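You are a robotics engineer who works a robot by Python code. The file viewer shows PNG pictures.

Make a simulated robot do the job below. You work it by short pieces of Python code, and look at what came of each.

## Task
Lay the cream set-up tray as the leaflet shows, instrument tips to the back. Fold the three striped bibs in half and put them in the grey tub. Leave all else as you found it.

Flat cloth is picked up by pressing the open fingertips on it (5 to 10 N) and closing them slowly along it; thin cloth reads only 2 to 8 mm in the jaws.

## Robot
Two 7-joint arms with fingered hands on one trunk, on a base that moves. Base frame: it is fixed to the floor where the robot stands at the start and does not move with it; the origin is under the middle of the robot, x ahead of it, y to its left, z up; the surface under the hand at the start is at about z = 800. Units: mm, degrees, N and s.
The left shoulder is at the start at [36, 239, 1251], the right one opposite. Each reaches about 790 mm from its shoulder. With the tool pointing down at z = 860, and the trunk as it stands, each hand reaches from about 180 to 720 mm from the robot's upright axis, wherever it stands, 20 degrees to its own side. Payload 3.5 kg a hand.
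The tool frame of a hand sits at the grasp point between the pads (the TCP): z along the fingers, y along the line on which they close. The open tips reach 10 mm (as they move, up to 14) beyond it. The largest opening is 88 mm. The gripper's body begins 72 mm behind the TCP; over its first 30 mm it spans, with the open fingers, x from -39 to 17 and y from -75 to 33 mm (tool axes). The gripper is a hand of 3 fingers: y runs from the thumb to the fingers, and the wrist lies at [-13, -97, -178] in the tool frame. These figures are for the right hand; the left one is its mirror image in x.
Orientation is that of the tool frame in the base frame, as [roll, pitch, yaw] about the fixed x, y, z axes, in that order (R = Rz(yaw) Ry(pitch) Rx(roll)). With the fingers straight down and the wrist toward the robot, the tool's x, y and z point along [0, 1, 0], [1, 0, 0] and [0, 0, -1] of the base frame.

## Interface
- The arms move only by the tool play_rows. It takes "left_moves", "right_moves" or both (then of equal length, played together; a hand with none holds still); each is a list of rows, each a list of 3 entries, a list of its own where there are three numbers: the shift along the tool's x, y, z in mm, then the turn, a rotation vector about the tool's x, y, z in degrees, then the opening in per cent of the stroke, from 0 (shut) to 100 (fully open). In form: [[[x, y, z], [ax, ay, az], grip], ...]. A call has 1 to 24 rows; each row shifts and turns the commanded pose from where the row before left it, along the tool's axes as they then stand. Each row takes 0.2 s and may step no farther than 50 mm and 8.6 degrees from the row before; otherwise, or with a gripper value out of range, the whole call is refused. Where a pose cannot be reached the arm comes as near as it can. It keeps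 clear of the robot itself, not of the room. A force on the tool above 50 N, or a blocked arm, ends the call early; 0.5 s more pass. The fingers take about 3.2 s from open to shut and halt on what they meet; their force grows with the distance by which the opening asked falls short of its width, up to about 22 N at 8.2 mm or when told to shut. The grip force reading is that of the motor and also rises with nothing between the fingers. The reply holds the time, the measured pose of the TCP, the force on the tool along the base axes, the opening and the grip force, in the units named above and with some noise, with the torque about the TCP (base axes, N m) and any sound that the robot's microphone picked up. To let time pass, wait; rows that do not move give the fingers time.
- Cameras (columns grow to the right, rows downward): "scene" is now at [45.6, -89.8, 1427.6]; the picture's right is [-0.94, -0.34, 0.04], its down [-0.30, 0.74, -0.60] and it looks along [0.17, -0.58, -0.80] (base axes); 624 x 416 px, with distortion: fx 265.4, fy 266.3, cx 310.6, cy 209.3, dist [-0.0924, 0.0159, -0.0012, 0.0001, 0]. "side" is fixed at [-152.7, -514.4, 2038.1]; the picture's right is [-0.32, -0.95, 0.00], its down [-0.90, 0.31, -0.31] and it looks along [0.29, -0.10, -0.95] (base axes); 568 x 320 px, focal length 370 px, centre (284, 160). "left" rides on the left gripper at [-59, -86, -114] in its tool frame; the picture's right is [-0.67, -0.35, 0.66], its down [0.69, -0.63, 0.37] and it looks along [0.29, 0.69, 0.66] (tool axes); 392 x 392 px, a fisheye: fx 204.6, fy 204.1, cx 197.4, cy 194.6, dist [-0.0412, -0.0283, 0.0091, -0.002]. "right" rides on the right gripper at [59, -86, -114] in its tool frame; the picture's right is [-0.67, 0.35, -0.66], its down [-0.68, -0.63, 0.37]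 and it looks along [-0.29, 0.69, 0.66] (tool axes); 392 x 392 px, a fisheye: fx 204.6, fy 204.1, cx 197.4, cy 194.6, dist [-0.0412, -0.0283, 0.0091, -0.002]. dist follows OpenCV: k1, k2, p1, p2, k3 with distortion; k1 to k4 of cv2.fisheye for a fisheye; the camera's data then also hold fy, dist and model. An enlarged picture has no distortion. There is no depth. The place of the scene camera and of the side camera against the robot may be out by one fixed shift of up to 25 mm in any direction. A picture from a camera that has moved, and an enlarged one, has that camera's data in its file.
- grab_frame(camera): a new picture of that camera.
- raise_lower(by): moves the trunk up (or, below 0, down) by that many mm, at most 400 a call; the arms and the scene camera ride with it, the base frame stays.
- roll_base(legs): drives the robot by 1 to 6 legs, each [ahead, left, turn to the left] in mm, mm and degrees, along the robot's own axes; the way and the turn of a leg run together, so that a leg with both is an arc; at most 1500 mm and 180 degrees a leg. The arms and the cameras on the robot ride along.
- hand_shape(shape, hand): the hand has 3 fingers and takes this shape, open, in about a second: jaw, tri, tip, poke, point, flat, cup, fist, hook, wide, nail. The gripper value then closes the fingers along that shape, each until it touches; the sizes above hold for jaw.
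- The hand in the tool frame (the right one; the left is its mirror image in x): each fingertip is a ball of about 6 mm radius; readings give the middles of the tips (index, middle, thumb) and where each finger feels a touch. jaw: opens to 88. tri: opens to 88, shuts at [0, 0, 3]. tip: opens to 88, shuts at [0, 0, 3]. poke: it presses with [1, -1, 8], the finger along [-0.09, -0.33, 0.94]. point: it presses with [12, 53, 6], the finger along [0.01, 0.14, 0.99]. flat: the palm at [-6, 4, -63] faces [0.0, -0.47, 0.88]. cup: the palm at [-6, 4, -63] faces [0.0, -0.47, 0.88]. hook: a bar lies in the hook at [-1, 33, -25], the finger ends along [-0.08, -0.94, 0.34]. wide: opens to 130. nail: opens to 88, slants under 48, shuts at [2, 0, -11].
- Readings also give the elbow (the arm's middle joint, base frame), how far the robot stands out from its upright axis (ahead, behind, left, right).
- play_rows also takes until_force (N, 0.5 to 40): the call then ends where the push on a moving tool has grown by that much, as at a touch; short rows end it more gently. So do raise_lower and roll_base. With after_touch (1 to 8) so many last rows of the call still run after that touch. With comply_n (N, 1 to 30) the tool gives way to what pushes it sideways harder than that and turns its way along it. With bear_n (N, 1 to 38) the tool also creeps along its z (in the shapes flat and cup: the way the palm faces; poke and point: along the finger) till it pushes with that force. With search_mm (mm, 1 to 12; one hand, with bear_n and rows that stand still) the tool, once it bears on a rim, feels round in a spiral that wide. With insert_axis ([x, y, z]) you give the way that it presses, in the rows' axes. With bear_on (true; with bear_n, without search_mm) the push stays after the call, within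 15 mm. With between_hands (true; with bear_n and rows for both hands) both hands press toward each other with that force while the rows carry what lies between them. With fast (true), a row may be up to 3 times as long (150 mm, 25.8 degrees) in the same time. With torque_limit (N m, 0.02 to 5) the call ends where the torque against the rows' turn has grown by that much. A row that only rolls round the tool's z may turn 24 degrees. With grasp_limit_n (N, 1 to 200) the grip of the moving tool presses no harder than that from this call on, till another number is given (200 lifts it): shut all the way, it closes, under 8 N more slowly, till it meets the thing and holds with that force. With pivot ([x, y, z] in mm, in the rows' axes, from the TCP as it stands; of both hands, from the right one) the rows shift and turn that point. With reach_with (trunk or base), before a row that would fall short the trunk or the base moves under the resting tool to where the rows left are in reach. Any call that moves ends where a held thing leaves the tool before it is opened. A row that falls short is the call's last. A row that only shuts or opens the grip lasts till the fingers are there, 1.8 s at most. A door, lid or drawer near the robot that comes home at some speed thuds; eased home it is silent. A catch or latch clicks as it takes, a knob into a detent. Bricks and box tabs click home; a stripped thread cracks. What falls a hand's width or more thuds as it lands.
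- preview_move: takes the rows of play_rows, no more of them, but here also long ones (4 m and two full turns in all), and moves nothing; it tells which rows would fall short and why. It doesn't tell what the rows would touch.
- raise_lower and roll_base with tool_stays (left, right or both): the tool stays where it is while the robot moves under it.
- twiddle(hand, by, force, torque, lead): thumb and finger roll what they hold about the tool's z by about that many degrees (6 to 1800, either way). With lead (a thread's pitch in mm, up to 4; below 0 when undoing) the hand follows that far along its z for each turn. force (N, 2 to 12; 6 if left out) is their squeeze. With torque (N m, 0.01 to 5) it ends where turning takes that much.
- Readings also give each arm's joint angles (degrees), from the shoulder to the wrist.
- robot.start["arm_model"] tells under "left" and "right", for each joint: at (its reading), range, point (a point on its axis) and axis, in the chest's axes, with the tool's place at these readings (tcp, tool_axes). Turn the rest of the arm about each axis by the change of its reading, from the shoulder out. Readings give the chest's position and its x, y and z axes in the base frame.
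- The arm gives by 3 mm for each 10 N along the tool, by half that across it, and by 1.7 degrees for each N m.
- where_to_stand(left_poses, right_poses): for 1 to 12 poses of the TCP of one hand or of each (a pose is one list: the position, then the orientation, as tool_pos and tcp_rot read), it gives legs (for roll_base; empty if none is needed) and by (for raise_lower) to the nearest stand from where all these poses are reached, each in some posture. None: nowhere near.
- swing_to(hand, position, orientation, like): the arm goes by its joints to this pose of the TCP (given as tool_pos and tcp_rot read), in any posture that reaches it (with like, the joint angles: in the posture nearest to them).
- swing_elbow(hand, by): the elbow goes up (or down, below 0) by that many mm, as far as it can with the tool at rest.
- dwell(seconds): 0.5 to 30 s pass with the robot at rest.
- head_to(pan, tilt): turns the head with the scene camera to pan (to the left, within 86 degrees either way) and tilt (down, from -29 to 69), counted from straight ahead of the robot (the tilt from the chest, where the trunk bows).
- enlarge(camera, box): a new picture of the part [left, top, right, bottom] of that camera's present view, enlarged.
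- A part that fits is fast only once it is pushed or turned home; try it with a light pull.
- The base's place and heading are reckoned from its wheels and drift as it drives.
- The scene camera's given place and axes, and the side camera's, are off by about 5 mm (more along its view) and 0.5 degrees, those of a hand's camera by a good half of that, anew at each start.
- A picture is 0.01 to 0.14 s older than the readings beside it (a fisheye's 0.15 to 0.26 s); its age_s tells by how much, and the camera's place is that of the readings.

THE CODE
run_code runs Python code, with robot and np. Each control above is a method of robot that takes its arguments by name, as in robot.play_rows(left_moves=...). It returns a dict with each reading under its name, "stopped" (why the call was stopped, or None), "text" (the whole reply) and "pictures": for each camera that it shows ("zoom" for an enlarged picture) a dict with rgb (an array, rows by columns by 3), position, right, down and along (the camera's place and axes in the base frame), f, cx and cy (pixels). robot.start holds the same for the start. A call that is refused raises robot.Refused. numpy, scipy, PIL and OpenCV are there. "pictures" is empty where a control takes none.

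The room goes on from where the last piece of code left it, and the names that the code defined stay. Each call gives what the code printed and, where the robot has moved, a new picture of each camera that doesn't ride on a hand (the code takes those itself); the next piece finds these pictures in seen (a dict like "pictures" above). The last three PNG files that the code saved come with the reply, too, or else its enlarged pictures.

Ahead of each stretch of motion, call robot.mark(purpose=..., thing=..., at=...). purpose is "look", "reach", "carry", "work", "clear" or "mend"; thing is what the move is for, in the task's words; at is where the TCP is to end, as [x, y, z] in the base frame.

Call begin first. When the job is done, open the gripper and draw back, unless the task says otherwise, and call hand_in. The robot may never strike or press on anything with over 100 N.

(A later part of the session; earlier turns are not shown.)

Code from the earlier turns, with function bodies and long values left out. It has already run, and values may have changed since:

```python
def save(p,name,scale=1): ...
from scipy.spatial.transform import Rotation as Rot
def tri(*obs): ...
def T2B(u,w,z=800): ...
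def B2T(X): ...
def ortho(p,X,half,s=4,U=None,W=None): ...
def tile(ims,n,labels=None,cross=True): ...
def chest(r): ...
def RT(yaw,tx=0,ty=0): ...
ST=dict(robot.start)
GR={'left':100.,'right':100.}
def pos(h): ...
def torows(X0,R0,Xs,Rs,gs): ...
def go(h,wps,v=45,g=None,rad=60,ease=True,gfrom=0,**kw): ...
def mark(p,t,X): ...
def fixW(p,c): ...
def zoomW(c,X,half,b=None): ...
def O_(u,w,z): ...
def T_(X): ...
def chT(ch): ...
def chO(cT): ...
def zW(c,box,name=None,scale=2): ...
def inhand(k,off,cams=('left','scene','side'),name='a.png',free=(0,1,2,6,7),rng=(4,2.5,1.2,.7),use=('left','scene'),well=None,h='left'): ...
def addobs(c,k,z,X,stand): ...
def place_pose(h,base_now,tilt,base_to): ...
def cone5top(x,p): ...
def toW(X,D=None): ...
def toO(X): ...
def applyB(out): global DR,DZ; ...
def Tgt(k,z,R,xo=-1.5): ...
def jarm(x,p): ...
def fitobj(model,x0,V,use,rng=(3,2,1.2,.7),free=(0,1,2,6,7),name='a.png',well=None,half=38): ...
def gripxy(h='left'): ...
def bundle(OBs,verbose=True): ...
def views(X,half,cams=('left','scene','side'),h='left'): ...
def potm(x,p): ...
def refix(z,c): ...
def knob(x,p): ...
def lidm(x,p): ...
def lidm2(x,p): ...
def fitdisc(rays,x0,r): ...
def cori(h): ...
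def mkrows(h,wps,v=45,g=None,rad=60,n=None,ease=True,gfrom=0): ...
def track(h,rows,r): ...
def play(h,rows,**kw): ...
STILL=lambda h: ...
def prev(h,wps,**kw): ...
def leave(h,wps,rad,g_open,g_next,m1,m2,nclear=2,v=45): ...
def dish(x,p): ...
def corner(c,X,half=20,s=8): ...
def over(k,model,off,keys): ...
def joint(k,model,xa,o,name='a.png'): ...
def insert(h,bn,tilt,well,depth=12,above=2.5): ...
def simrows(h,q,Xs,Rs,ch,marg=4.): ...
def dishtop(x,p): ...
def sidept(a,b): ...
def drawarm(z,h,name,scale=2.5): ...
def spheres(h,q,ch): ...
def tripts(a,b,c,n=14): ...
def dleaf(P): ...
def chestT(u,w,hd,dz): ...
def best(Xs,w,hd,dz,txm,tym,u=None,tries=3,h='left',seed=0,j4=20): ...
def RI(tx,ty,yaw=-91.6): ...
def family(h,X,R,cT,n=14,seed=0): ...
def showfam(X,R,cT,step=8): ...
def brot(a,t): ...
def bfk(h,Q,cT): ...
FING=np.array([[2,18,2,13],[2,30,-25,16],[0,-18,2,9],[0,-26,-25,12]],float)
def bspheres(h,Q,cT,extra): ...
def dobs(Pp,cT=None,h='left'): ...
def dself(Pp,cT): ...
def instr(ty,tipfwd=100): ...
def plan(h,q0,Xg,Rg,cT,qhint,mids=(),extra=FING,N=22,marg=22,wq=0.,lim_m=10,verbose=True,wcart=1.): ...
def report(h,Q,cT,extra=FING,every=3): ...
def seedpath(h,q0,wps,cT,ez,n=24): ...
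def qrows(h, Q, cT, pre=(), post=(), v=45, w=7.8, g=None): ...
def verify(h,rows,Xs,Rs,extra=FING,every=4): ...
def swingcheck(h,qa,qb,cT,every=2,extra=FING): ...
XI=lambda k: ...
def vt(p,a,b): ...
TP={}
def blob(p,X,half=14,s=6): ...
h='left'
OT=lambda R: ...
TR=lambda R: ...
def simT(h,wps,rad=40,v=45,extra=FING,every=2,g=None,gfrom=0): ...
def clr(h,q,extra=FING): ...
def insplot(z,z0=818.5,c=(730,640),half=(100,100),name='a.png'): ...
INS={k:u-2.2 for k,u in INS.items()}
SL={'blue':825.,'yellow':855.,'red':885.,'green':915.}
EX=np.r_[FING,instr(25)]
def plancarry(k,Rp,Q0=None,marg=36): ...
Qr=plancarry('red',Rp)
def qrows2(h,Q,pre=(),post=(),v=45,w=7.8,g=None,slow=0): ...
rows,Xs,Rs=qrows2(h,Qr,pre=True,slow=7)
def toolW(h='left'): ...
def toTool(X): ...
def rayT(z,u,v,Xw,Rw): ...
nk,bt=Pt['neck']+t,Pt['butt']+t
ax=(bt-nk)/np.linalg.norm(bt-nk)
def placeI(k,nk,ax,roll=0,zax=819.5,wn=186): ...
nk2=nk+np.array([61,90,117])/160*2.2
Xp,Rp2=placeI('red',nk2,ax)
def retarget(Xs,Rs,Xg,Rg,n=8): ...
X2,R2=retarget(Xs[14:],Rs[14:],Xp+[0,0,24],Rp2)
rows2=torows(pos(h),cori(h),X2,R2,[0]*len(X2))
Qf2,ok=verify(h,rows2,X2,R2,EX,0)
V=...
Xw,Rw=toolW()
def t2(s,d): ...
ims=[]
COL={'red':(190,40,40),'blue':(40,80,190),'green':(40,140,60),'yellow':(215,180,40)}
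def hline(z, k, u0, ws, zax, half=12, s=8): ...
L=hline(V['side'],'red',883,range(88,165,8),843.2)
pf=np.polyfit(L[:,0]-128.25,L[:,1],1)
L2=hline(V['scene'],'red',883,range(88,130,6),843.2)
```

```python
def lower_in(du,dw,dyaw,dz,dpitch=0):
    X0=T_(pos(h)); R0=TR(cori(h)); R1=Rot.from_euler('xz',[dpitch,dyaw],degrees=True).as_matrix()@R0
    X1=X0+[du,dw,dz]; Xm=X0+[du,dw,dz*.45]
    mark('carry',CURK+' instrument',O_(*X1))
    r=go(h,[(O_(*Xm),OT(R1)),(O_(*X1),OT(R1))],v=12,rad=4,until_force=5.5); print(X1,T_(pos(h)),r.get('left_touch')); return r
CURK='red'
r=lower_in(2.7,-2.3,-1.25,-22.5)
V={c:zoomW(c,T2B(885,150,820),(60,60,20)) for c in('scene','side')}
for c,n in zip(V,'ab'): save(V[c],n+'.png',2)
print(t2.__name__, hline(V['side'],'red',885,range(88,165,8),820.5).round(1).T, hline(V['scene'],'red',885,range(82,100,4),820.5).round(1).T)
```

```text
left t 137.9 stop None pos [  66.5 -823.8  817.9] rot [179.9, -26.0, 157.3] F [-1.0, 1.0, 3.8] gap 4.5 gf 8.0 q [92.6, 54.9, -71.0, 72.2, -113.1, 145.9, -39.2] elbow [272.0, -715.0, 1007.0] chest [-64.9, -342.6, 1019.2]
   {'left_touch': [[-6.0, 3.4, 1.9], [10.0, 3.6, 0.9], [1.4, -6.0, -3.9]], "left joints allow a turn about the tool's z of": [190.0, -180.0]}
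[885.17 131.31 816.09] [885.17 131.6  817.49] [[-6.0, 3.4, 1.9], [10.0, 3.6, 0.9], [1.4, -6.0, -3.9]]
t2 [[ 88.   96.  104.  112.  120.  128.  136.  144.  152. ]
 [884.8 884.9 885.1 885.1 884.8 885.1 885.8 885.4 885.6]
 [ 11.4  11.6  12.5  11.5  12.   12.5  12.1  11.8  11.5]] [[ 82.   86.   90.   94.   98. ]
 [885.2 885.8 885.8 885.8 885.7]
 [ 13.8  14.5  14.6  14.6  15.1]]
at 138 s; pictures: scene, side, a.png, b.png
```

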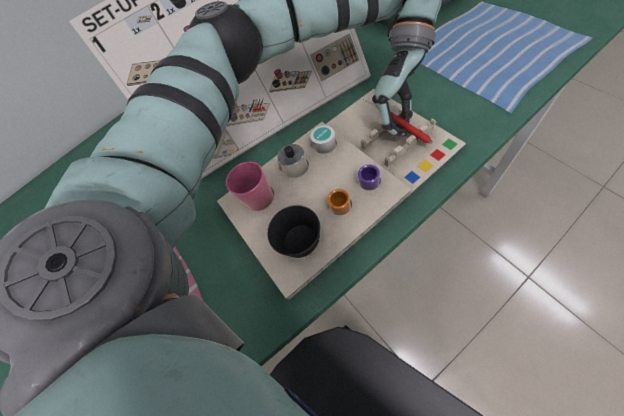

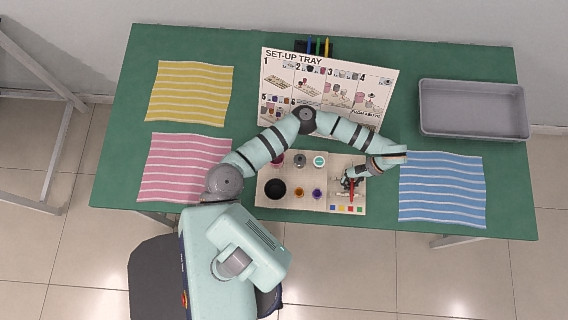

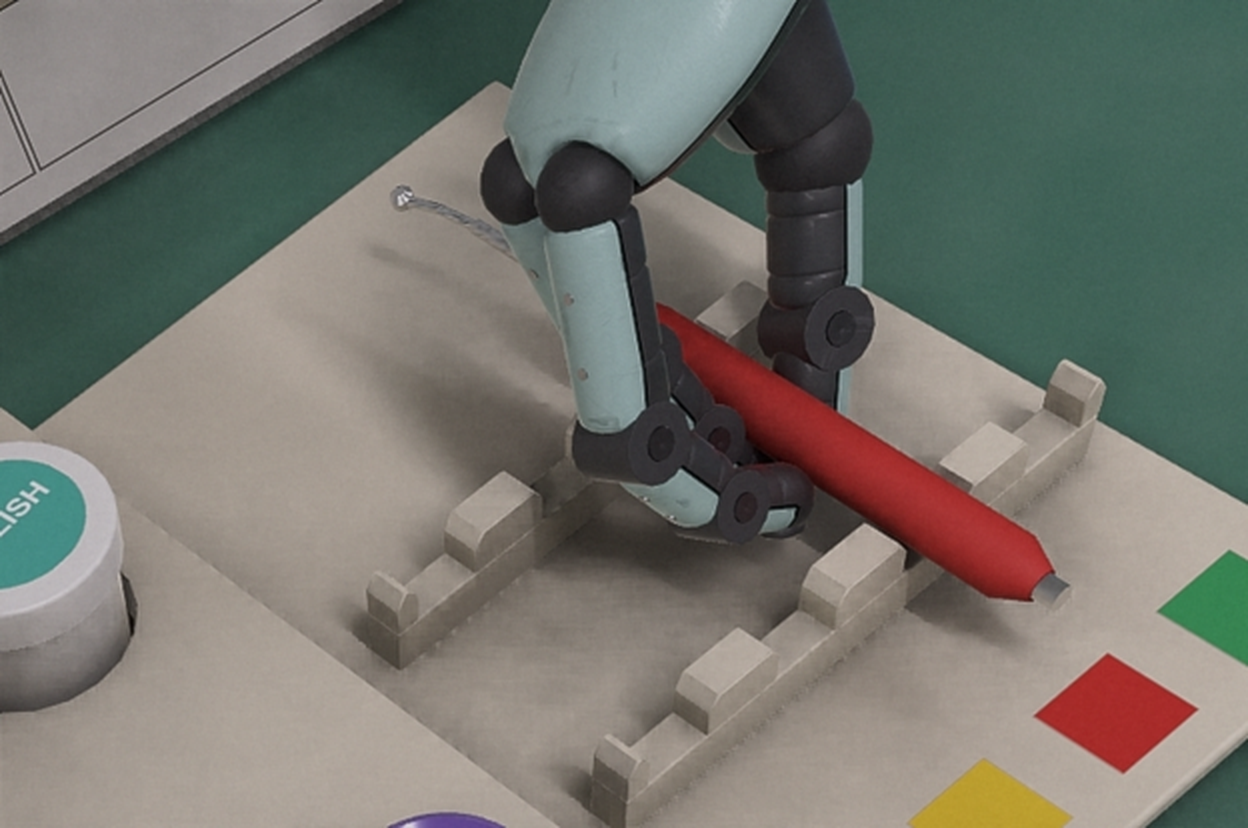

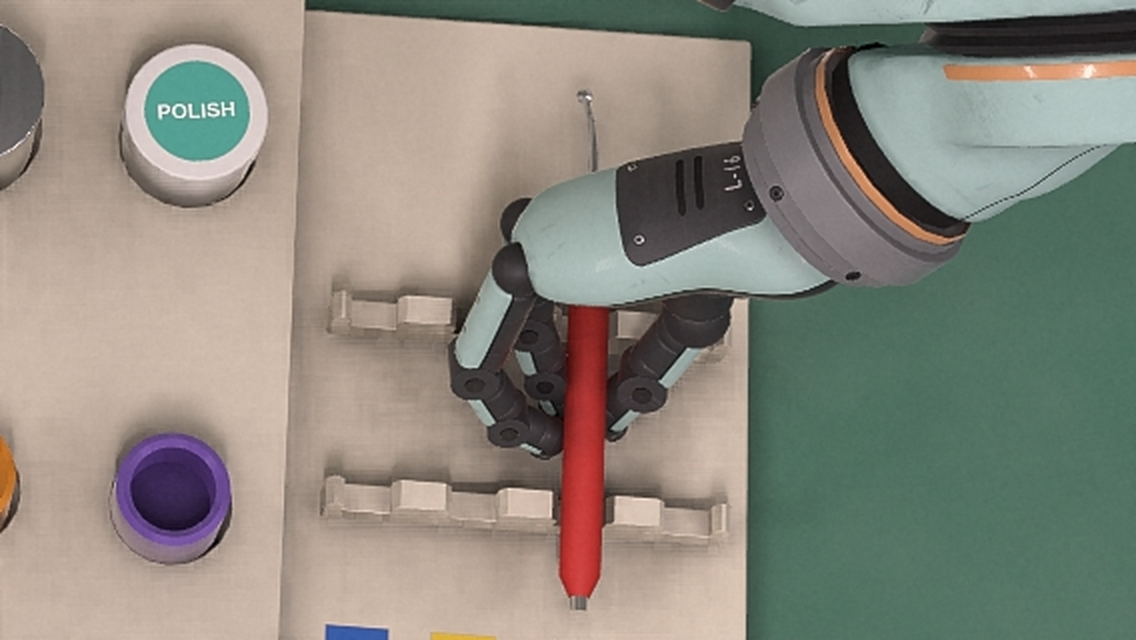

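```python
ROLL={'red':-5,'blue':-11,'green':-18,'yellow':-24}
def planback(k,Qseed,marg=36,up=30):
    cT=chT(chest(ST)); X0=T_(pos(h)); R0=TR(cori(h))
    q1=simrows(h,ST[h+'_joint angles'],[O_(*(X0+[0,0,up]))],[OT(R0)],chest(ST))[0]
    Xg=np.array([INS[k]-4,653,848.]); Rg=RI(ROLL[k],25)
    Qs=Qseed[::-1]
    return plan(h,q1,Xg,Rg,cT,Qs[-1],mids=list(Qs[2:-1]),extra=FING,N=24,marg=marg)
Qb=planback('blue',Qr)
rows,Xs,Rs=qrows2(h,Qb,pre=True,g=24)
Qf,ok=verify(h,rows,Xs,Rs,FING,4)
q=simrows(h,Qf[-1],[O_(INS['blue'],656,821)],[OT(RI(-11,25))],chest(ST))[0]; print(q.round(),clr(h,q))
```

```text
cost 760 it 13
  0 tcp [885. 132. 847.] yaw 90 z [ 0.  -0.4 -0.9] q [  96.   56.  -72.   72. -113.  149.  -40.] E [ 707.  280. 1023.] clr 10(#22) self 266
  3 tcp [837. 127. 970.] yaw 102 z [ 0.3 -0.7 -0.7] q [ 82.  71. -38.  92. -92. 138. -18.] E [ 628.  337. 1017.] clr 54(#6) self 256
  6 tcp [ 770.  138. 1035.] yaw 113 z [ 0.4 -0.8 -0.5] q [ 59.  84. -10. 105. -65. 121.  -6.] E [ 536.  367. 1013.] clr 36(#6) self 197
  9 tcp [ 707.  148. 1077.] yaw 121 z [ 0.5 -0.8 -0.3] q [ 29.  85.  23. 110. -47. 114.   8.] E [468. 371. 992.] clr 36(#7) self 166
  12 tcp [ 629.  214. 1100.] yaw 138 z [ 0.7 -0.7 -0.2] q [  6.  67.  60. 112. -46. 112.  31.] E [393. 343. 908.] clr 45(#13) self 198
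  15 tcp [ 543.  348. 1093.] yaw 171 z [ 0.9 -0.3 -0.2] q [-13.  53.  84.  99. -49. 109.  50.] E [302. 287. 878.] clr 36(#6) self 305
  18 tcp [ 504.  505. 1053.] yaw -136 z [ 0.9  0.1 -0.4] q [-26.  55.  87.  77. -57.  96.  63.] E [266. 279. 920.] clr 35(#22) self 307
  21 tcp [606. 615. 981.] yaw -101 z [ 0.6  0.3 -0.7] q [-23.  74.  67.  63. -67.  75.  78.] E [324. 333. 977.] clr 81(#15) self 344
  24 tcp [707. 653. 848.] yaw -92 z [ 0.2  0.4 -0.9] q [ -2.  88.  21.  59. -75.  49.  99.] E [406. 363. 998.] clr 9(#24) self 351
  min clearance 9 (knot 24, sphere 24), arm 35, self 166, joint margin 15, TCP way 1083
32 rows
  0 tcp [885. 132. 837.] yaw 90 z [ 0.  -0.4 -0.9] q [  95.   55.  -72.   72. -113.  148.  -40.] E [ 707.  280. 1017.] clr -1(#22) self 267
  4 tcp [825. 129. 985.] yaw 104 z [ 0.3 -0.7 -0.6] q [ 78.  73. -32.  95. -87. 135. -15.] E [ 612.  345. 1013.] clr 47(#6) self 243
  8 tcp [ 708.  148. 1076.] yaw 120 z [ 0.5 -0.8 -0.3] q [ 29.  86.  22. 110. -47. 113.   7.] E [467. 371. 995.] clr 37(#7) self 166
  12 tcp [ 614.  232. 1102.] yaw 143 z [ 0.8 -0.6 -0.2] q [  1.  64.  66. 112. -45. 111.  34.] E [374. 335. 900.] clr 36(#14) self 213
  16 tcp [ 553.  330. 1096.] yaw 167 z [ 0.9 -0.3 -0.2] q [-12.  54.  83. 101. -48. 109.  48.] E [309. 292. 879.] clr 37(#6) self 308
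  20 tcp [ 507.  442. 1073.] yaw -160 z [ 1.  -0.  -0.3] q [-23.  52.  88.  86. -53. 102.  58.] E [268. 271. 899.] clr 50(#24) self 298
  24 tcp [ 543.  567. 1023.] yaw -114 z [ 0.8  0.2 -0.6] q [-28.  64.  79.  69. -61.  86.  70.] E [283. 304. 953.] clr 54(#23) self 326
  28 tcp [665. 643. 927.] yaw -95 z [ 0.4  0.3 -0.8] q [-17.  83.  47.  59. -69.  62.  87.] E [366. 353. 999.] clr 75(#13) self 351
  31 tcp [707. 653. 848.] yaw -92 z [ 0.2  0.4 -0.9] q [ -3.  89.  19.  59. -72.  48.  98.] E [ 406.  363. 1003.] clr 9(#24) self 351
  min clearance -1 (knot 0, sphere 22), arm 34, self 166, joint margin 16, TCP way 1094
  preview: in reach
[  3.  86.  13.  57. -72.  46.  96.] [141. 150. 155. 154. 152. 150. 111.  89.  68.  51.  44.  49.  64.  77.  93.  38.  60.  83.  57.  87.  31.  21. -15.   9. -18.   1.]
at 138 s; pictures: scene, side
```

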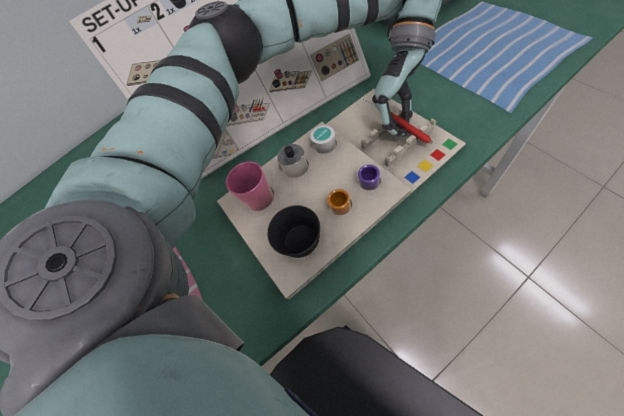

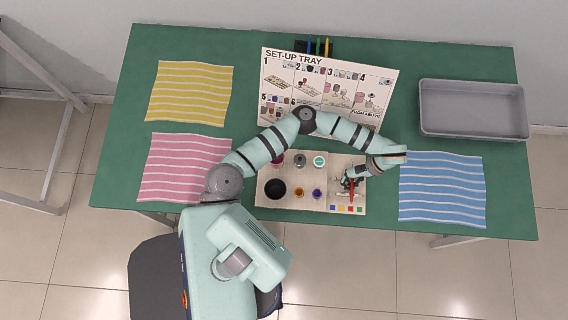

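```python
def release_and_back(k_old,k_new,Qb,gopen=24,gnext=24,lift=1.5,split=15):
    mark('clear',k_old+' instrument',pos(h)+[0,0,30])
    up=cori(h).T@[0,0,lift]
    r=play(h,([[list(map(float,up)),[0,0,0],GR[h]]] if lift else [])+[[[0,0,0],[0,0,0],gopen]])
    if r['stopped'] or ST[h+'_finger_gap']<gopen*.88-4: return None
    rows,Xs,Rs=qrows2(h,Qb,pre=True,g=gopen,slow=8)
    for r_ in rows[3:]: r_[2]=gnext
    mark('reach',k_new+' instrument',O_(INS[k_new],656,821))
    r=play(h,rows[:split])
    if r['stopped']: return None
    rr=torows(pos(h),cori(h),Xs[split:],Rs[split:],[gnext]*len(Xs))
    Qf,ok=verify(h,rr,Xs[split:],Rs[split:],FING,0)
    Pp,rad,_,_,_,_=bspheres(h,Qf,chT(chest(ST)),FING); c=(dobs(Pp)-rad)[:,:22].min()
    if not ok or c<20 or max(np.linalg.norm(a[0]) for a in rr)>50 or max(np.linalg.norm(a[1]) for a in rr)>8.6: print('halt',c); return None
    r=play(h,rr+STILL(h)); print(T_(pos(h))); return r
r=release_and_back('red','blue',Qb)
zl=zoomW('left',T2B(735,625,820),(40,45,5)); save(zl,'b.png',2); insplot(zl)
save(zoomW('scene',T2B(870,150,815),(70,90,10)),'c.png',2)
```

```text
left t 139.6 stop None pos [  66.1 -823.6  817.9] rot [179.8, -26.0, 157.4] F [-1.9, 0.8, 2.0] gap 25.9 gf 0.2 q [92.5, 55.0, -70.8, 72.4, -113.1, 145.9, -38.9] elbow [273.0, -714.0, 1007.0] chest [-65.1, -343.0, 1019.0]
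   {'left_touch': [[-8.5, 23.5, 8.9], None, None], "left joints allow a turn about the tool's z of": [190.0, -180.0]}
left t 143.1 stop None pos [ 294.4 -608.  1102.1] rot [115.1, -67.0, -81.3] F [-0.3, 2.1, 2.4] gap 22.1 gf 0.1 q [-4.0, 61.7, 71.8, 108.9, -45.1, 111.5, 36.8] elbow [451.0, -406.0, 897.0] chest [-63.6, -341.5, 1018.5]
   {"left joints allow a turn about the tool's z of": [250.0, -130.0]}
18 rows
  min clearance 9 (knot 17, sphere 24), arm 39, self 257, joint margin 36, TCP way 593
  preview: in reach
left t 147.8 stop None pos [ 614.3 -864.4  848.6] rot [167.9, -24.2, -19.4] F [-0.1, 0.2, -0.6] gap 21.9 gf 0.1 q [-4.9, 90.9, 17.8, 59.0, -67.4, 46.3, 97.5] elbow [465.0, -473.0, 1012.0] chest [-63.5, -342.4, 1018.2]
   {"left joints allow a turn about the tool's z of": [30.0, -20.0]}
[708.77 651.81 848.19]
at 148 s; pictures: scene, side, b.png, a.png, c.png
```

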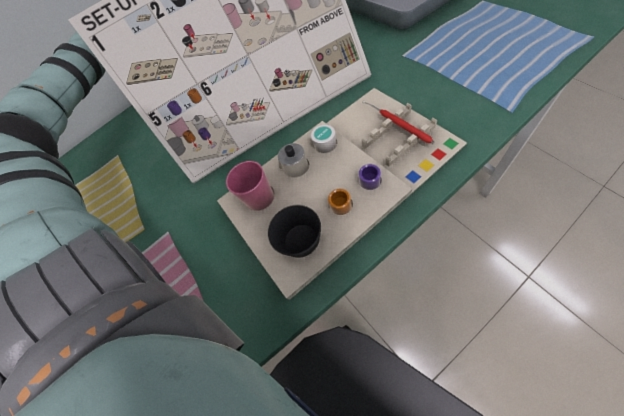

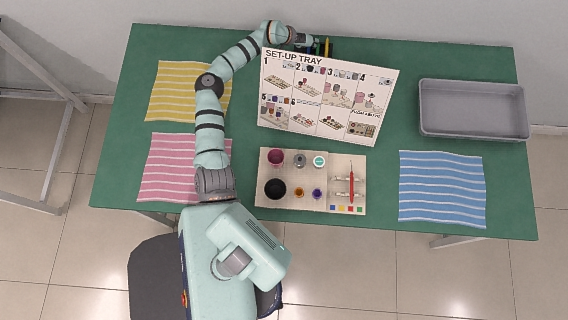

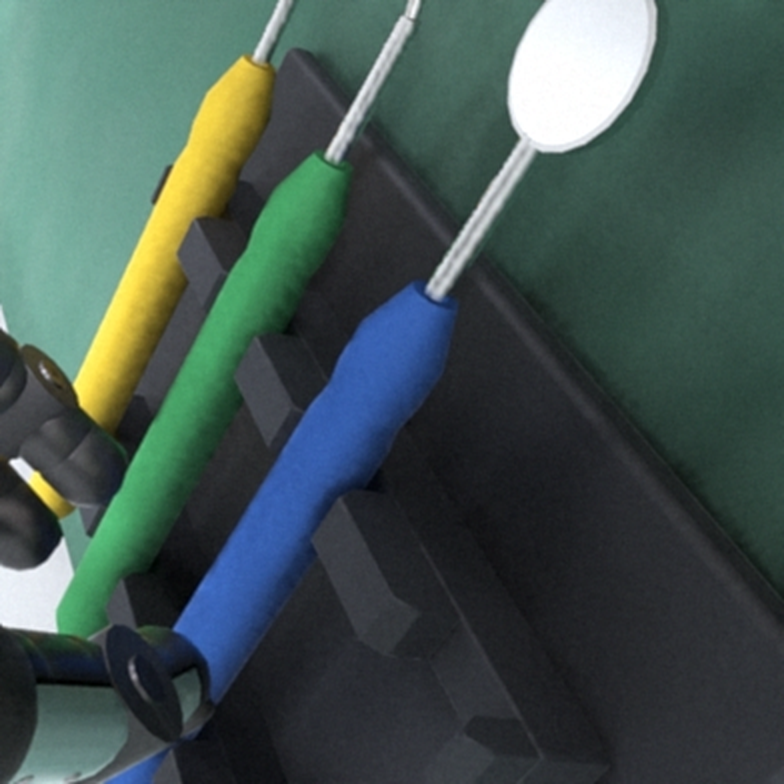

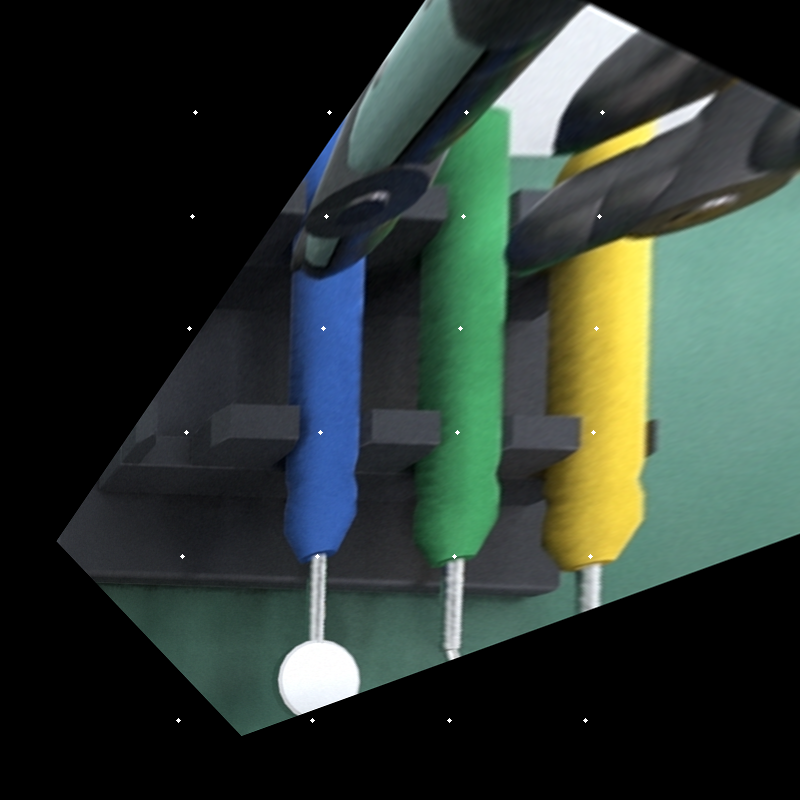

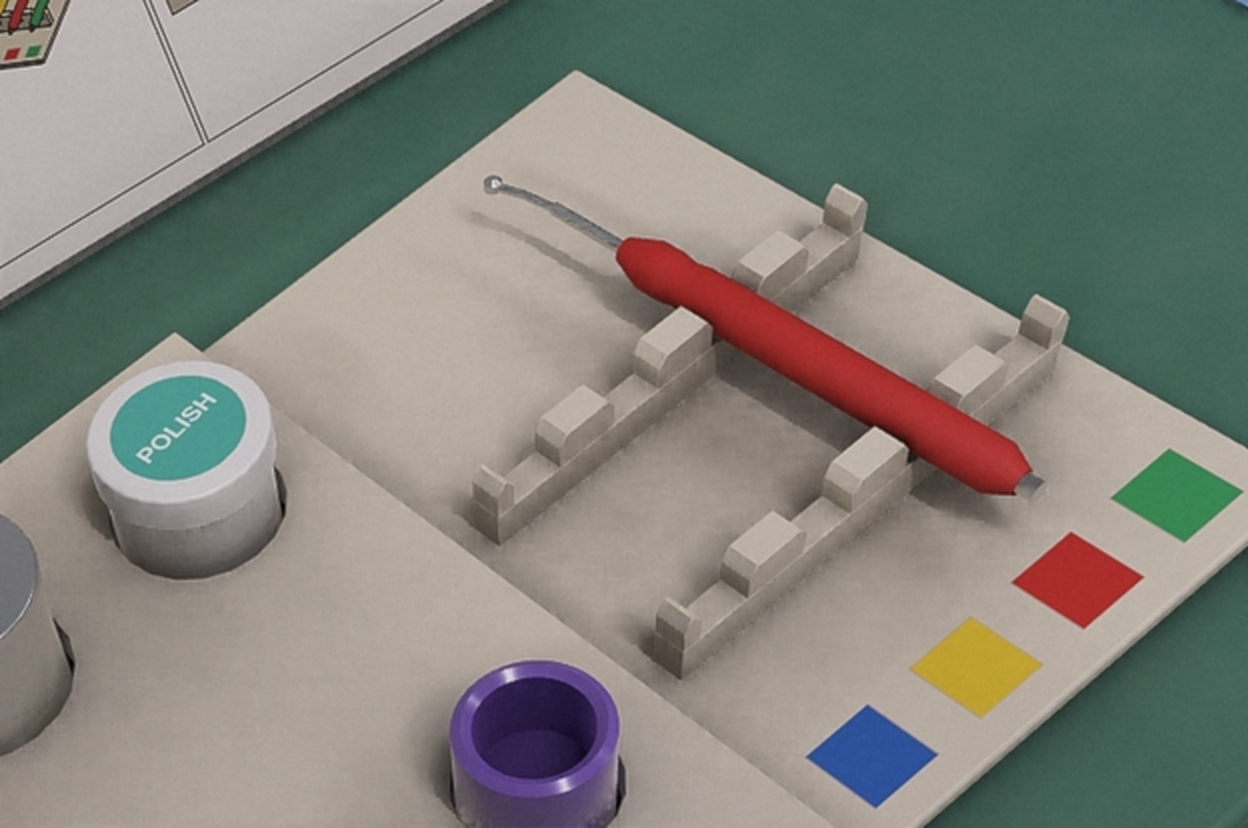

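```python
def pickI(k,u,z,w=656):
    global CURK; CURK=k
    Xg=np.array([u,w,z]); R=OT(RI(ROLL[k],25)); mark('reach',k+' instrument',O_(*Xg))
    X0=T_(pos(h)); Xm=np.array([u-.5,w-.5,z+14])
    r=go(h,[(O_(*Xm),R),(O_(*Xg),R)],v=14,rad=5,until_force=7); print(T_(pos(h)))
    if r['stopped']: return r
    r=play(h,[[[0,0,0],[0,0,0],0]],grasp_limit_n=8)
    print(ST['left_fingertips'],r.get('left_touch'),T_(pos(h))); return r
L=hline(fixW(zl['raw']|{'rgb':zl['rgb']},'left'),'blue',711,[612,620,645,655,665],818.5,half=14); print(L)
r=pickI('blue',711.2,820)
zl=zW('left',[130,90,340,300],'b.png',2)
```

```text
[[612.   710.44  17.62]
 [620.   710.69  17.38]
 [645.   711.5   17.5 ]
 [655.   712.06  17.88]
 [665.   712.75  18.5 ]]
left t 149.4 stop None pos [ 617.2 -868.3  820.6] rot [167.9, -24.2, -19.4] F [-0.6, 0.4, -0.1] gap 21.9 gf 0.1 q [1.9, 88.0, 11.5, 56.8, -67.9, 45.3, 95.0] elbow [463.0, -480.0, 994.0] chest [-63.4, -342.5, 1018.2]
   {"left joints allow a turn about the tool's z of": [30.0, -20.0]}
[711.23 656.   820.19]
left t 150.9 stop None pos [ 617.1 -868.2  820.8] rot [167.9, -24.2, -19.4] F [-1.0, 0.4, 0.2] gap 7.0 gf 8.1 q [1.8, 88.0, 11.5, 56.8, -67.8, 45.3, 95.0] elbow [463.0, -480.0, 994.0] chest [-63.4, -342.5, 1018.2]
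   {'left_mean force': [-0.74, 0.2, 0.13], 'left_touch': [[-4.9, 4.5, -0.5], [9.4, 4.8, 2.5], [0.9, -7.0, -0.9]], 'right_mean force': [0.55, 0.1, -1.09], "left joints allow a turn about the tool's z of": [30.0, -20.0]}
[[-4.6, 6.2, 2.6], [8.9, 8.7, 4.3], [0.6, -9.7, 2.2]] [[-4.9, 4.5, -0.5], [9.4, 4.8, 2.5], [0.9, -7.0, -0.9]] [711.17 655.87 820.39]
at 151 s; pictures: scene, side, b.png
```

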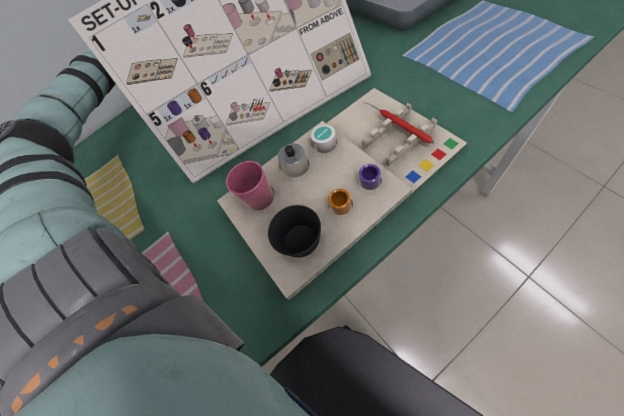

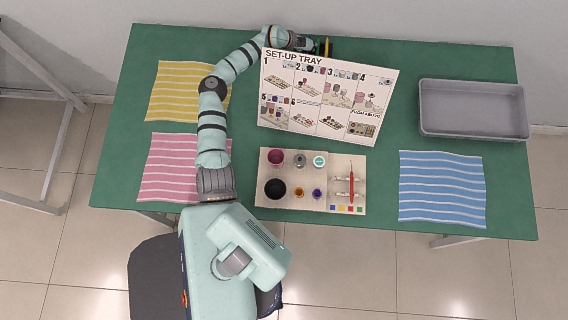

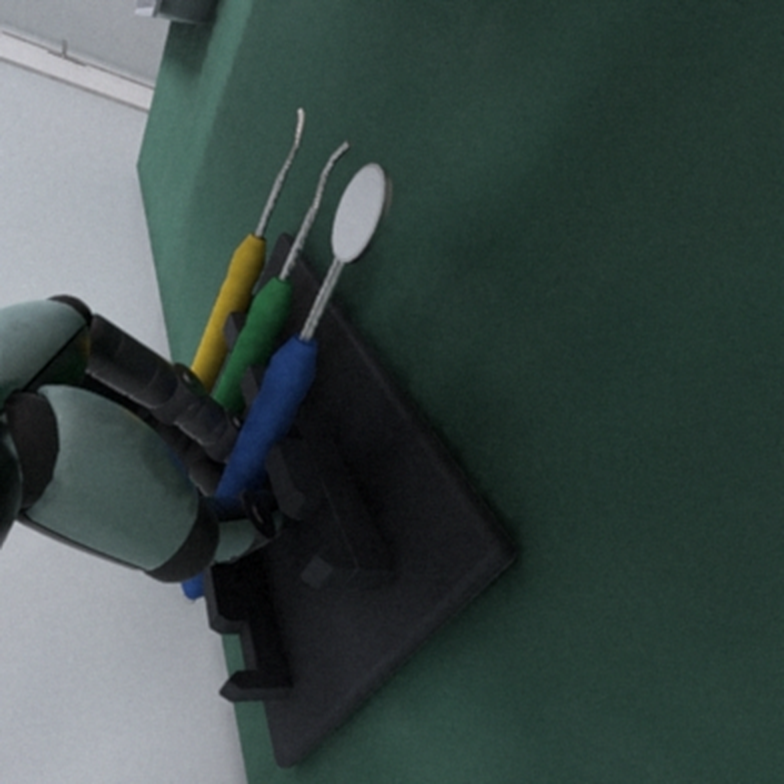

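```python
def plancarry2(k,Xg,Rp,Qseed,marg=36):
    cT=chT(chest(ST)); X0=T_(pos(h)); R0=TR(cori(h))
    q1=simrows(h,ST[h+'_joint angles'],[O_(*(X0+[-2,-1,26]))],[OT(R0)],chest(ST))[0]
    return plan(h,q1,np.array(Xg,float),Rp,cT,Qseed[-1],mids=list(Qseed[2:-1]),extra=EX,N=24,marg=marg)
def RP(roll,lean=25.5,yaw=90): return RT(yaw,roll,lean)
Rp=RP(-11)
Qc=plancarry2('blue',(826,131.5,845),Rp,Qr)
rows,Xs,Rs=qrows2(h,Qc,pre=True,slow=7)
Qf,ok=verify(h,rows,Xs,Rs,EX,4)
q=simrows(h,Qf[-1],[O_(826,131,820)],[OT(Rp)],chest(ST))[0]; print(q.round(),clr(h,q))
```

```text
cost 1788 it 11
  0 tcp [709. 655. 846.] yaw -92 z [ 0.2  0.4 -0.9] q [ -3.  91.  16.  59. -67.  46.  97.] E [ 409.  365. 1010.] clr 7(#24) self 351
  3 tcp [612. 620. 985.] yaw -103 z [ 0.6  0.3 -0.7] q [-27.  77.  66.  61. -63.  74.  76.] E [327. 338. 994.] clr 66(#26) self 346
  6 tcp [ 510.  513. 1067.] yaw -134 z [ 0.9  0.2 -0.4] q [-30.  59.  87.  76. -55.  94.  63.] E [261. 285. 941.] clr 35(#22) self 313
  9 tcp [ 540.  346. 1098.] yaw 172 z [ 0.9 -0.3 -0.2] q [-16.  53.  85. 100. -46. 107.  51.] E [291. 286. 886.] clr 44(#6) self 305
  12 tcp [ 616.  205. 1092.] yaw 135 z [ 0.7 -0.7 -0.2] q [  3.  66.  60. 115. -43. 113.  30.] E [384. 342. 906.] clr 47(#13) self 184
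  15 tcp [ 690.  144. 1064.] yaw 116 z [ 0.4 -0.8 -0.4] q [ 27.  85.  22. 112. -48. 117.   5.] E [464. 372. 990.] clr 36(#7) self 153
  18 tcp [ 748.  138. 1027.] yaw 108 z [ 0.4 -0.8 -0.5] q [ 58.  85. -10. 107. -67. 126.  -8.] E [ 530.  369. 1016.] clr 38(#6) self 184
  21 tcp [804. 128. 968.] yaw 98 z [ 0.2 -0.6 -0.8] q [ 81.  73. -38.  97. -93. 144. -18.] E [ 619.  343. 1019.] clr 51(#6) self 231
  24 tcp [826. 131. 845.] yaw 90 z [-0.2 -0.4 -0.9] q [  93.   60.  -73.   82. -112.  156.  -38.] E [ 686.  300. 1016.] clr 7(#24) self 276
  min clearance 7 (knot 0, sphere 24), arm 36, self 153, joint margin 8, TCP way 1067
34 rows
  0 tcp [711. 656. 827.] yaw -92 z [ 0.2  0.4 -0.9] q [  1.  89.  12.  58. -68.  45.  96.] E [412. 366. 997.] clr -12(#24) self 351
  4 tcp [654. 635. 950.] yaw -98 z [ 0.5  0.3 -0.8] q [-23.  84.  53.  59. -63.  66.  82.] E [ 356.  351. 1007.] clr 50(#26) self 351
  8 tcp [ 531.  560. 1044.] yaw -119 z [ 0.8  0.2 -0.5] q [-32.  64.  82.  70. -58.  87.  66.] E [273. 301. 964.] clr 48(#30) self 325
  12 tcp [ 513.  426. 1089.] yaw -164 z [ 1.  -0.  -0.3] q [-25.  53.  88.  88. -49. 102.  57.] E [263. 274. 910.] clr 48(#26) self 302
  16 tcp [ 554.  312. 1099.] yaw 163 z [ 0.9 -0.4 -0.2] q [-14.  55.  82. 104. -44. 109.  47.] E [304. 294. 884.] clr 42(#6) self 290
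  20 tcp [ 608.  216. 1094.] yaw 138 z [ 0.7 -0.7 -0.2] q [  0.  65.  64. 114. -43. 112.  32.] E [371. 336. 902.] clr 40(#14) self 194
  24 tcp [ 694.  143. 1062.] yaw 116 z [ 0.4 -0.8 -0.4] q [ 27.  88.  21. 112. -47. 117.   2.] E [ 461.  372. 1003.] clr 42(#7) self 154
  28 tcp [790. 131. 988.] yaw 101 z [ 0.2 -0.7 -0.7] q [ 77.  77. -32. 100. -85. 137. -14.] E [ 594.  353. 1023.] clr 46(#6) self 216
  32 tcp [827. 130. 861.] yaw 91 z [-0.1 -0.5 -0.9] q [  93.   62.  -69.   84. -110.  156.  -36.] E [ 680.  305. 1019.] clr 23(#24) self 279
  33 tcp [826. 131. 845.] yaw 90 z [-0.2 -0.4 -0.9] q [  93.   60.  -73.   82. -111.  156.  -38.] E [ 686.  300. 1016.] clr 7(#24) self 276
  min clearance -12 (knot 0, sphere 24), arm 36, self 153, joint margin 8, TCP way 1087
  preview: in reach
[  90.   59.  -72.   81. -112.  153.  -37.] [136. 122. 104.  93.  90.  96.  72.  64.  74.  82.  91.  99. 106. 107.  97.  38.  60.  78.  57.  89.  31.  21. -11.  10. -18.   1.]
at 151 s; pictures: scene, side
```

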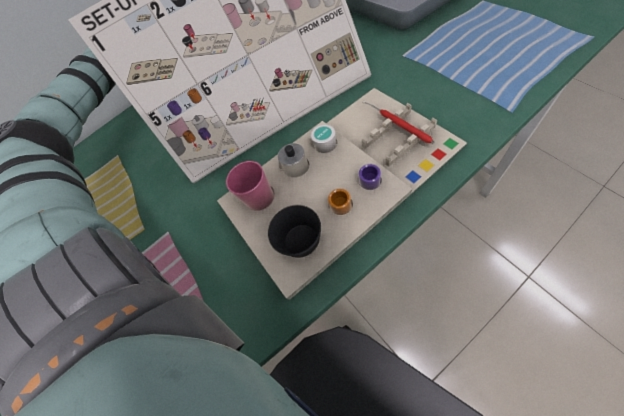

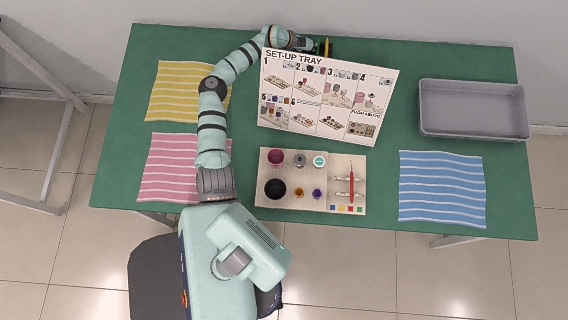

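```python
def carry(k,rows,Xs,Rs,Xend,split=15):
    mark('carry',k+' instrument',O_(*Xend))
    r=play(h,rows[:split])
    if r['stopped'] or ST[h+'_finger_gap']<2: return None
    rr=torows(pos(h),cori(h),Xs[split:],Rs[split:],[0]*len(Xs))
    Qf,ok=verify(h,rr,Xs[split:],Rs[split:],EX,0)
    Pp,rad,_,_,_,_=bspheres(h,Qf,chT(chest(ST)),FING); c=(dobs(Pp)-rad)[:,:22].min()
    if not ok or c<20 or max(np.linalg.norm(a[0]) for a in rr)>50 or max(np.linalg.norm(a[1]) for a in rr)>8.6: print('halt',c); return None
    r=play(h,rr+STILL(h)); print(T_(pos(h)),ST['left_fingertips']); return r
r=carry('blue',rows,Xs,Rs,(826,131,820))
def lookslot(k,z=830):
    V={c:zoomW(c,T2B(SL[k]+10,150,z),(60,65,22)) for c in('scene','side')}; V['left']=zW('left',[130,90,340,300])
    for c,n in zip(V,'abc'): save(V[c],n+'.png',2)
    return V
V=lookslot('blue')
```

```text
left t 154.9 stop None pos [ 420.2 -589.  1095.5] rot [105.9, -45.6, -47.3] F [1.7, 1.9, 2.2] gap 5.0 gf 8.1 q [-19.6, 52.9, 86.1, 96.2, -46.4, 106.5, 51.5] elbow [437.0, -323.0, 895.0] chest [-63.6, -341.3, 1018.8]
   {'left_touch': [[-5.0, 2.9, -3.1], [10.3, 3.8, 2.4], [1.5, -7.2, -1.3]], "left joints allow a turn about the tool's z of": [260.0, -110.0]}
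19 rows
  min clearance 7 (knot 18, sphere 24), arm 36, self 154, joint margin 8, TCP way 532
  preview: in reach
left t 159.8 stop None pos [  90.6 -769.   844.9] rot [167.6, -24.9, 162.2] F [-0.4, 2.6, 0.1] gap 5.0 gf 8.2 q [97.2, 62.1, -79.9, 83.0, -103.6, 150.0, -35.8] elbow [298.0, -703.0, 1035.0] chest [-64.9, -343.5, 1018.0]
   {'left_touch': [[-4.7, 3.8, -1.9], [9.2, 4.1, 2.2], [0.9, -7.0, -1.2]], "left joints allow a turn about the tool's z of": [190.0, -150.0]}
[825.31 132.4  844.49] [[-5.3, 4.6, 4.0], [8.0, 8.5, 2.8], [0.6, -9.7, 2.2]]
at 160 s; pictures: scene, side, a.png, b.png, c.png
```

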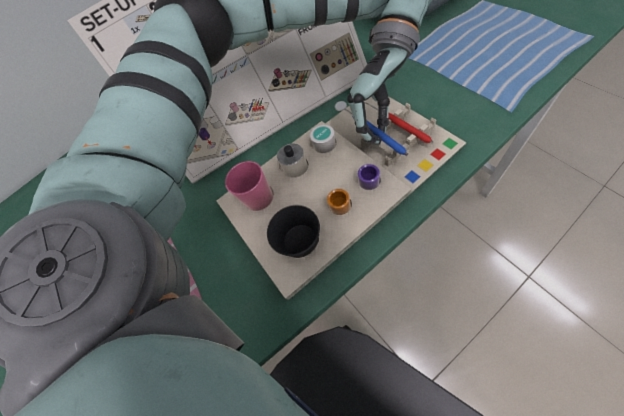

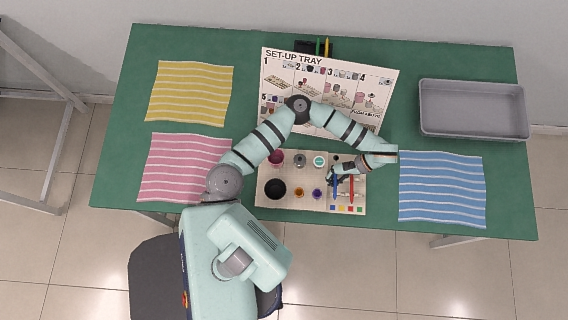

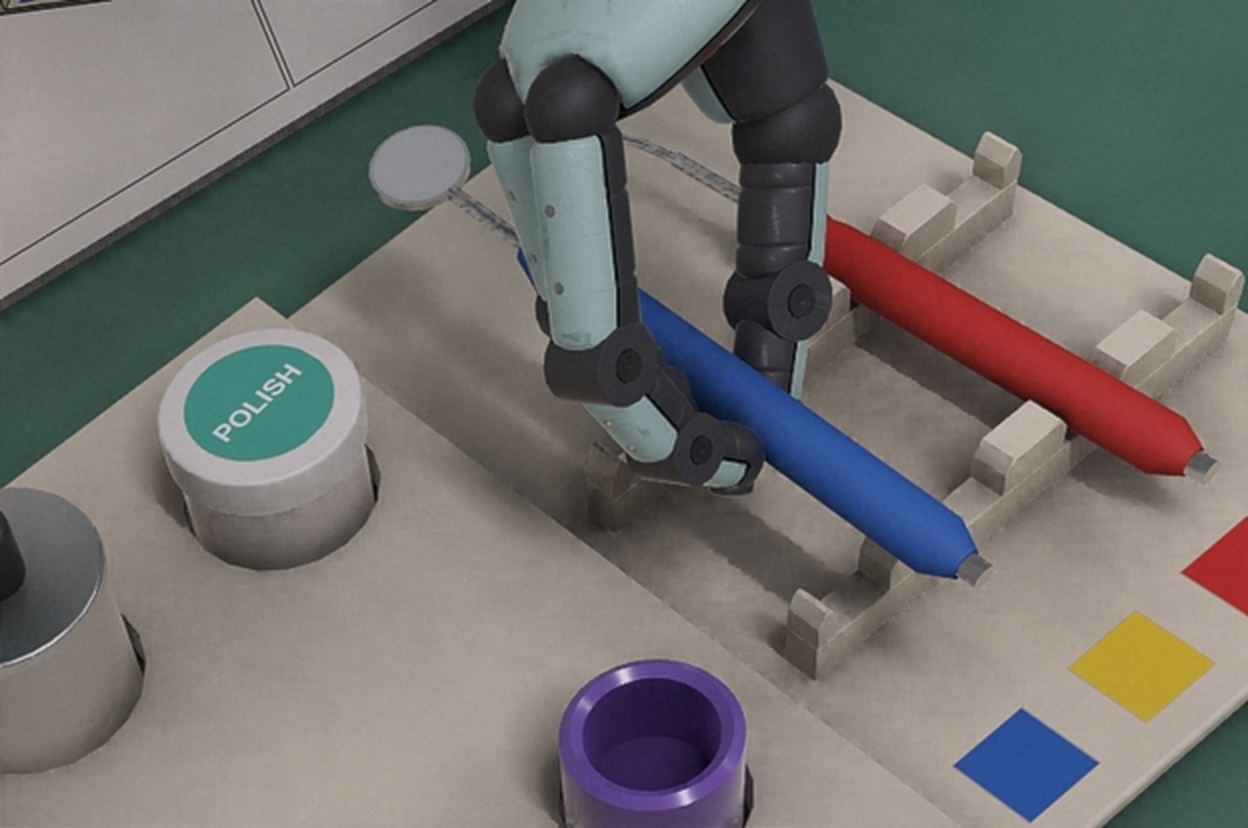

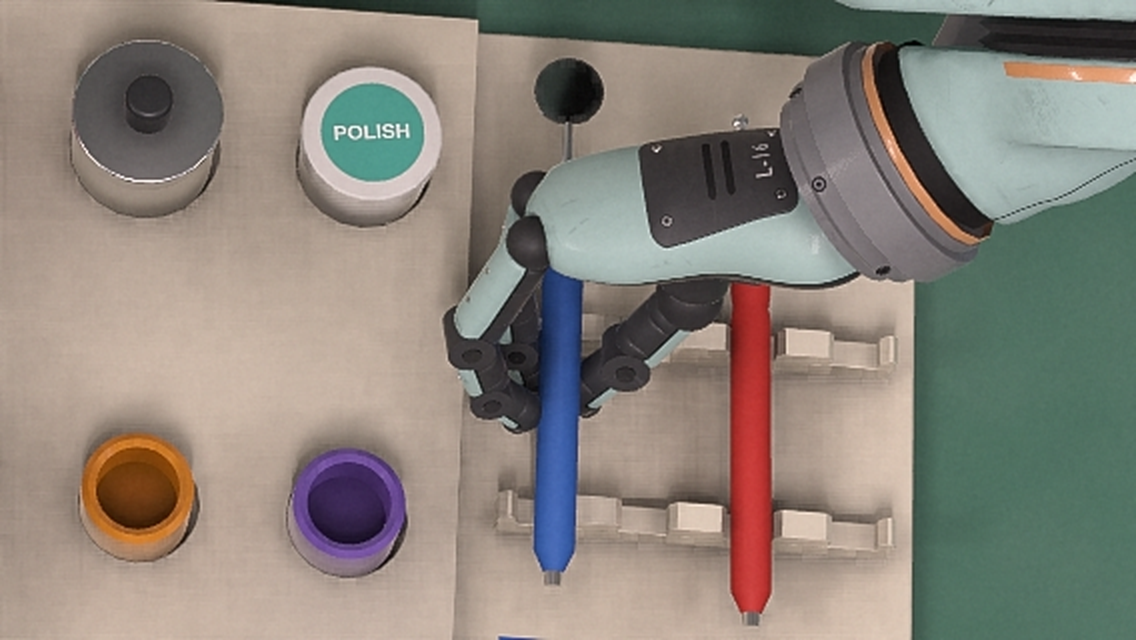

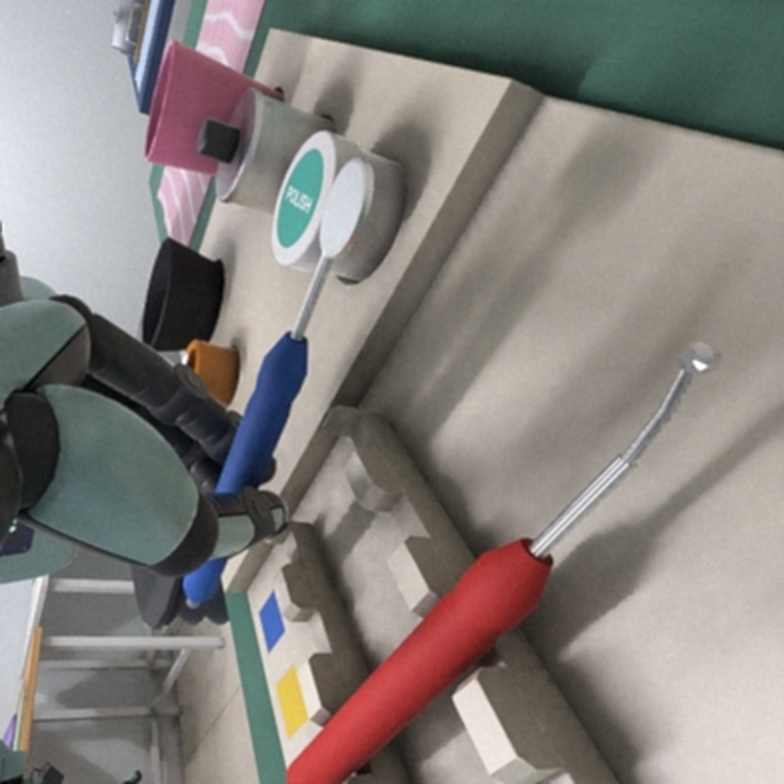

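```python
Xw,Rw=toolW()
def meas(lst):
    out={}
    for nm,s,d in lst:
        X,e=t2(s,d); out[nm]=B2T(X); print(nm,B2T(X).round(1),(Rw.T@(X-Xw)).round(1),e)
    return out
M=meas([('butt',(980,571),(552,581)),('mirror',(420,166),(569,91)),('redbutt',(1207,467),(752,621)),('mPIP',(627,366),(472,356)),('mDIP',(701,450),(491,405)),('thIP',(801,299),(627,374))])
L=hline(V['side'],'blue',825,range(88,165,8),M['butt'][2]); print(L.round(1).T)
print(hline(V['side'],'red',885,range(88,165,8),819.5).round(1).T)
```

```text
butt [825.9  74.3 843.8] [52.2 -0.9 25.4] [0.3, 0.3]
mirror [824.9 216.8 852. ] [-73.1   2.1 -42.8] [0.3, 0.3]
redbutt [886.2  72.1 819.8] [ 49.1 -64.7  37. ] [0.3, 0.3]
mPIP [797.3 128.7 878.8] [ 15.5  34.2 -23.8] [0.0, 0.0]
mDIP [805.5 120.2 857.5] [14.9 21.9 -2.8] [0.4, 0.4]
thIP [843.5 133.  855.5] [  5.6 -15.7 -13.2] [0.1, 0.1]
[[ 88.   96.  104.  112.  120.  128.  136.  144.  152.  160. ]
 [826.  826.  826.  826.  825.9 826.1 826.2 825.6 825.9 825.8]
 [ 11.   11.   11.   11.   11.   11.4  12.   11.6  11.   11. ]]
[[ 88.   96.  104.  112.  120.  128.  136.  144.  152.  160. ]
 [885.6 885.4 885.4 885.  884.8 884.6 884.4 884.3 884.1 883.9]
 [ 11.4  11.6  12.2  11.5  11.4  11.4  11.4  11.4  11.4  11.5]]
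at 160 s; pictures: none, as the robot has not moved
```

```python
r=lower_in(-.6,-2,-.3,-26.2,dpitch=-2.8)
V=lookslot('blue',820)
print(hline(V['side'],'blue',825,range(88,165,8),820).round(1).T, hline(V['scene'],'blue',825,range(84,100,4),820).round(1).T)
Qb=planback('green',Qc)
```

```text
left t 161.3 stop None pos [  89.5 -767.5  818.9] rot [167.5, -27.4, 162.1] F [-1.5, 2.7, 0.5] gap 5.0 gf 8.2 q [93.3, 61.0, -78.9, 82.0, -102.4, 146.4, -36.0] elbow [299.0, -703.0, 1017.0] chest [-64.9, -343.5, 1018.0]
   {'left_touch': [[-5.3, 4.6, -1.9], [9.0, 4.0, 1.5], [0.8, -7.6, -2.5]], "left joints allow a turn about the tool's z of": [190.0, -150.0]}
[824.71 130.4  818.29] [824.35 130.81 818.49] [[-5.3, 4.6, -1.9], [9.0, 4.0, 1.5], [0.8, -7.6, -2.5]]
[[ 88.   96.  104.  112.  120.  128.  136.  144.  152.  160. ]
 [825.1 825.1 825.1 824.9 824.9 824.6 824.8 824.3 824.6 824.4]
 [ 10.8  11.1  11.2  11.   10.6  11.9  11.5  11.1  10.9  10.9]] [[ 84.   88.   92.   96. ]
 [825.  825.  825.  825. ]
 [ 13.   13.   13.   13.2]]
cost 698 it 36
  0 tcp [824. 131. 848.] yaw 89 z [-0.2 -0.5 -0.9] q [  97.   62.  -80.   82. -102.  150.  -37.] E [ 685.  300. 1032.] clr 10(#24) self 276
  3 tcp [873. 100. 969.] yaw 109 z [ 0.3 -0.5 -0.8] q [ 93.  68. -48.  92. -90. 126.   1.] E [ 656.  321. 1042.] clr 77(#6) self 259
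  6 tcp [ 870.  130. 1050.] yaw 135 z [ 0.7 -0.5 -0.5] q [ 74.  78. -21.  99. -71. 101.  21.] E [ 586.  355. 1022.] clr 45(#6) self 246
  9 tcp [ 836.  202. 1108.] yaw 153 z [ 0.8 -0.4 -0.4] q [ 48.  89.   7.  98. -54.  89.  31.] E [ 501.  371. 1023.] clr 36(#7) self 261
  12 tcp [ 787.  293. 1142.] yaw 168 z [ 0.9 -0.3 -0.4] q [ 25.  87.  38.  91. -57.  93.  45.] E [ 454.  371. 1002.] clr 36(#9) self 311
  15 tcp [ 717.  397. 1147.] yaw -169 z [ 0.9 -0.1 -0.5] q [  9.  82.  64.  83. -73. 101.  61.] E [413. 364. 986.] clr 39(#18) self 351
  18 tcp [ 671.  504. 1101.] yaw -139 z [ 0.8  0.2 -0.6] q [ -1.  78.  73.  74. -85. 100.  70.] E [383. 356. 972.] clr 38(#18) self 350
  21 tcp [689. 595. 999.] yaw -112 z [ 0.6  0.3 -0.7] q [  2.  76.  60.  67. -93.  84.  81.] E [391. 356. 955.] clr 44(#18) self 348
  24 tcp [741. 653. 848.] yaw -92 z [ 0.3  0.4 -0.9] q [  17.   72.   33.   59. -107.   62.   98.] E [441. 358. 922.] clr 7(#24) self 337
  min clearance 7 (knot 24, sphere 24), arm 34, self 246, joint margin 14, TCP way 995
at 161 s; pictures: scene, side, a.png, b.png, c.png
```

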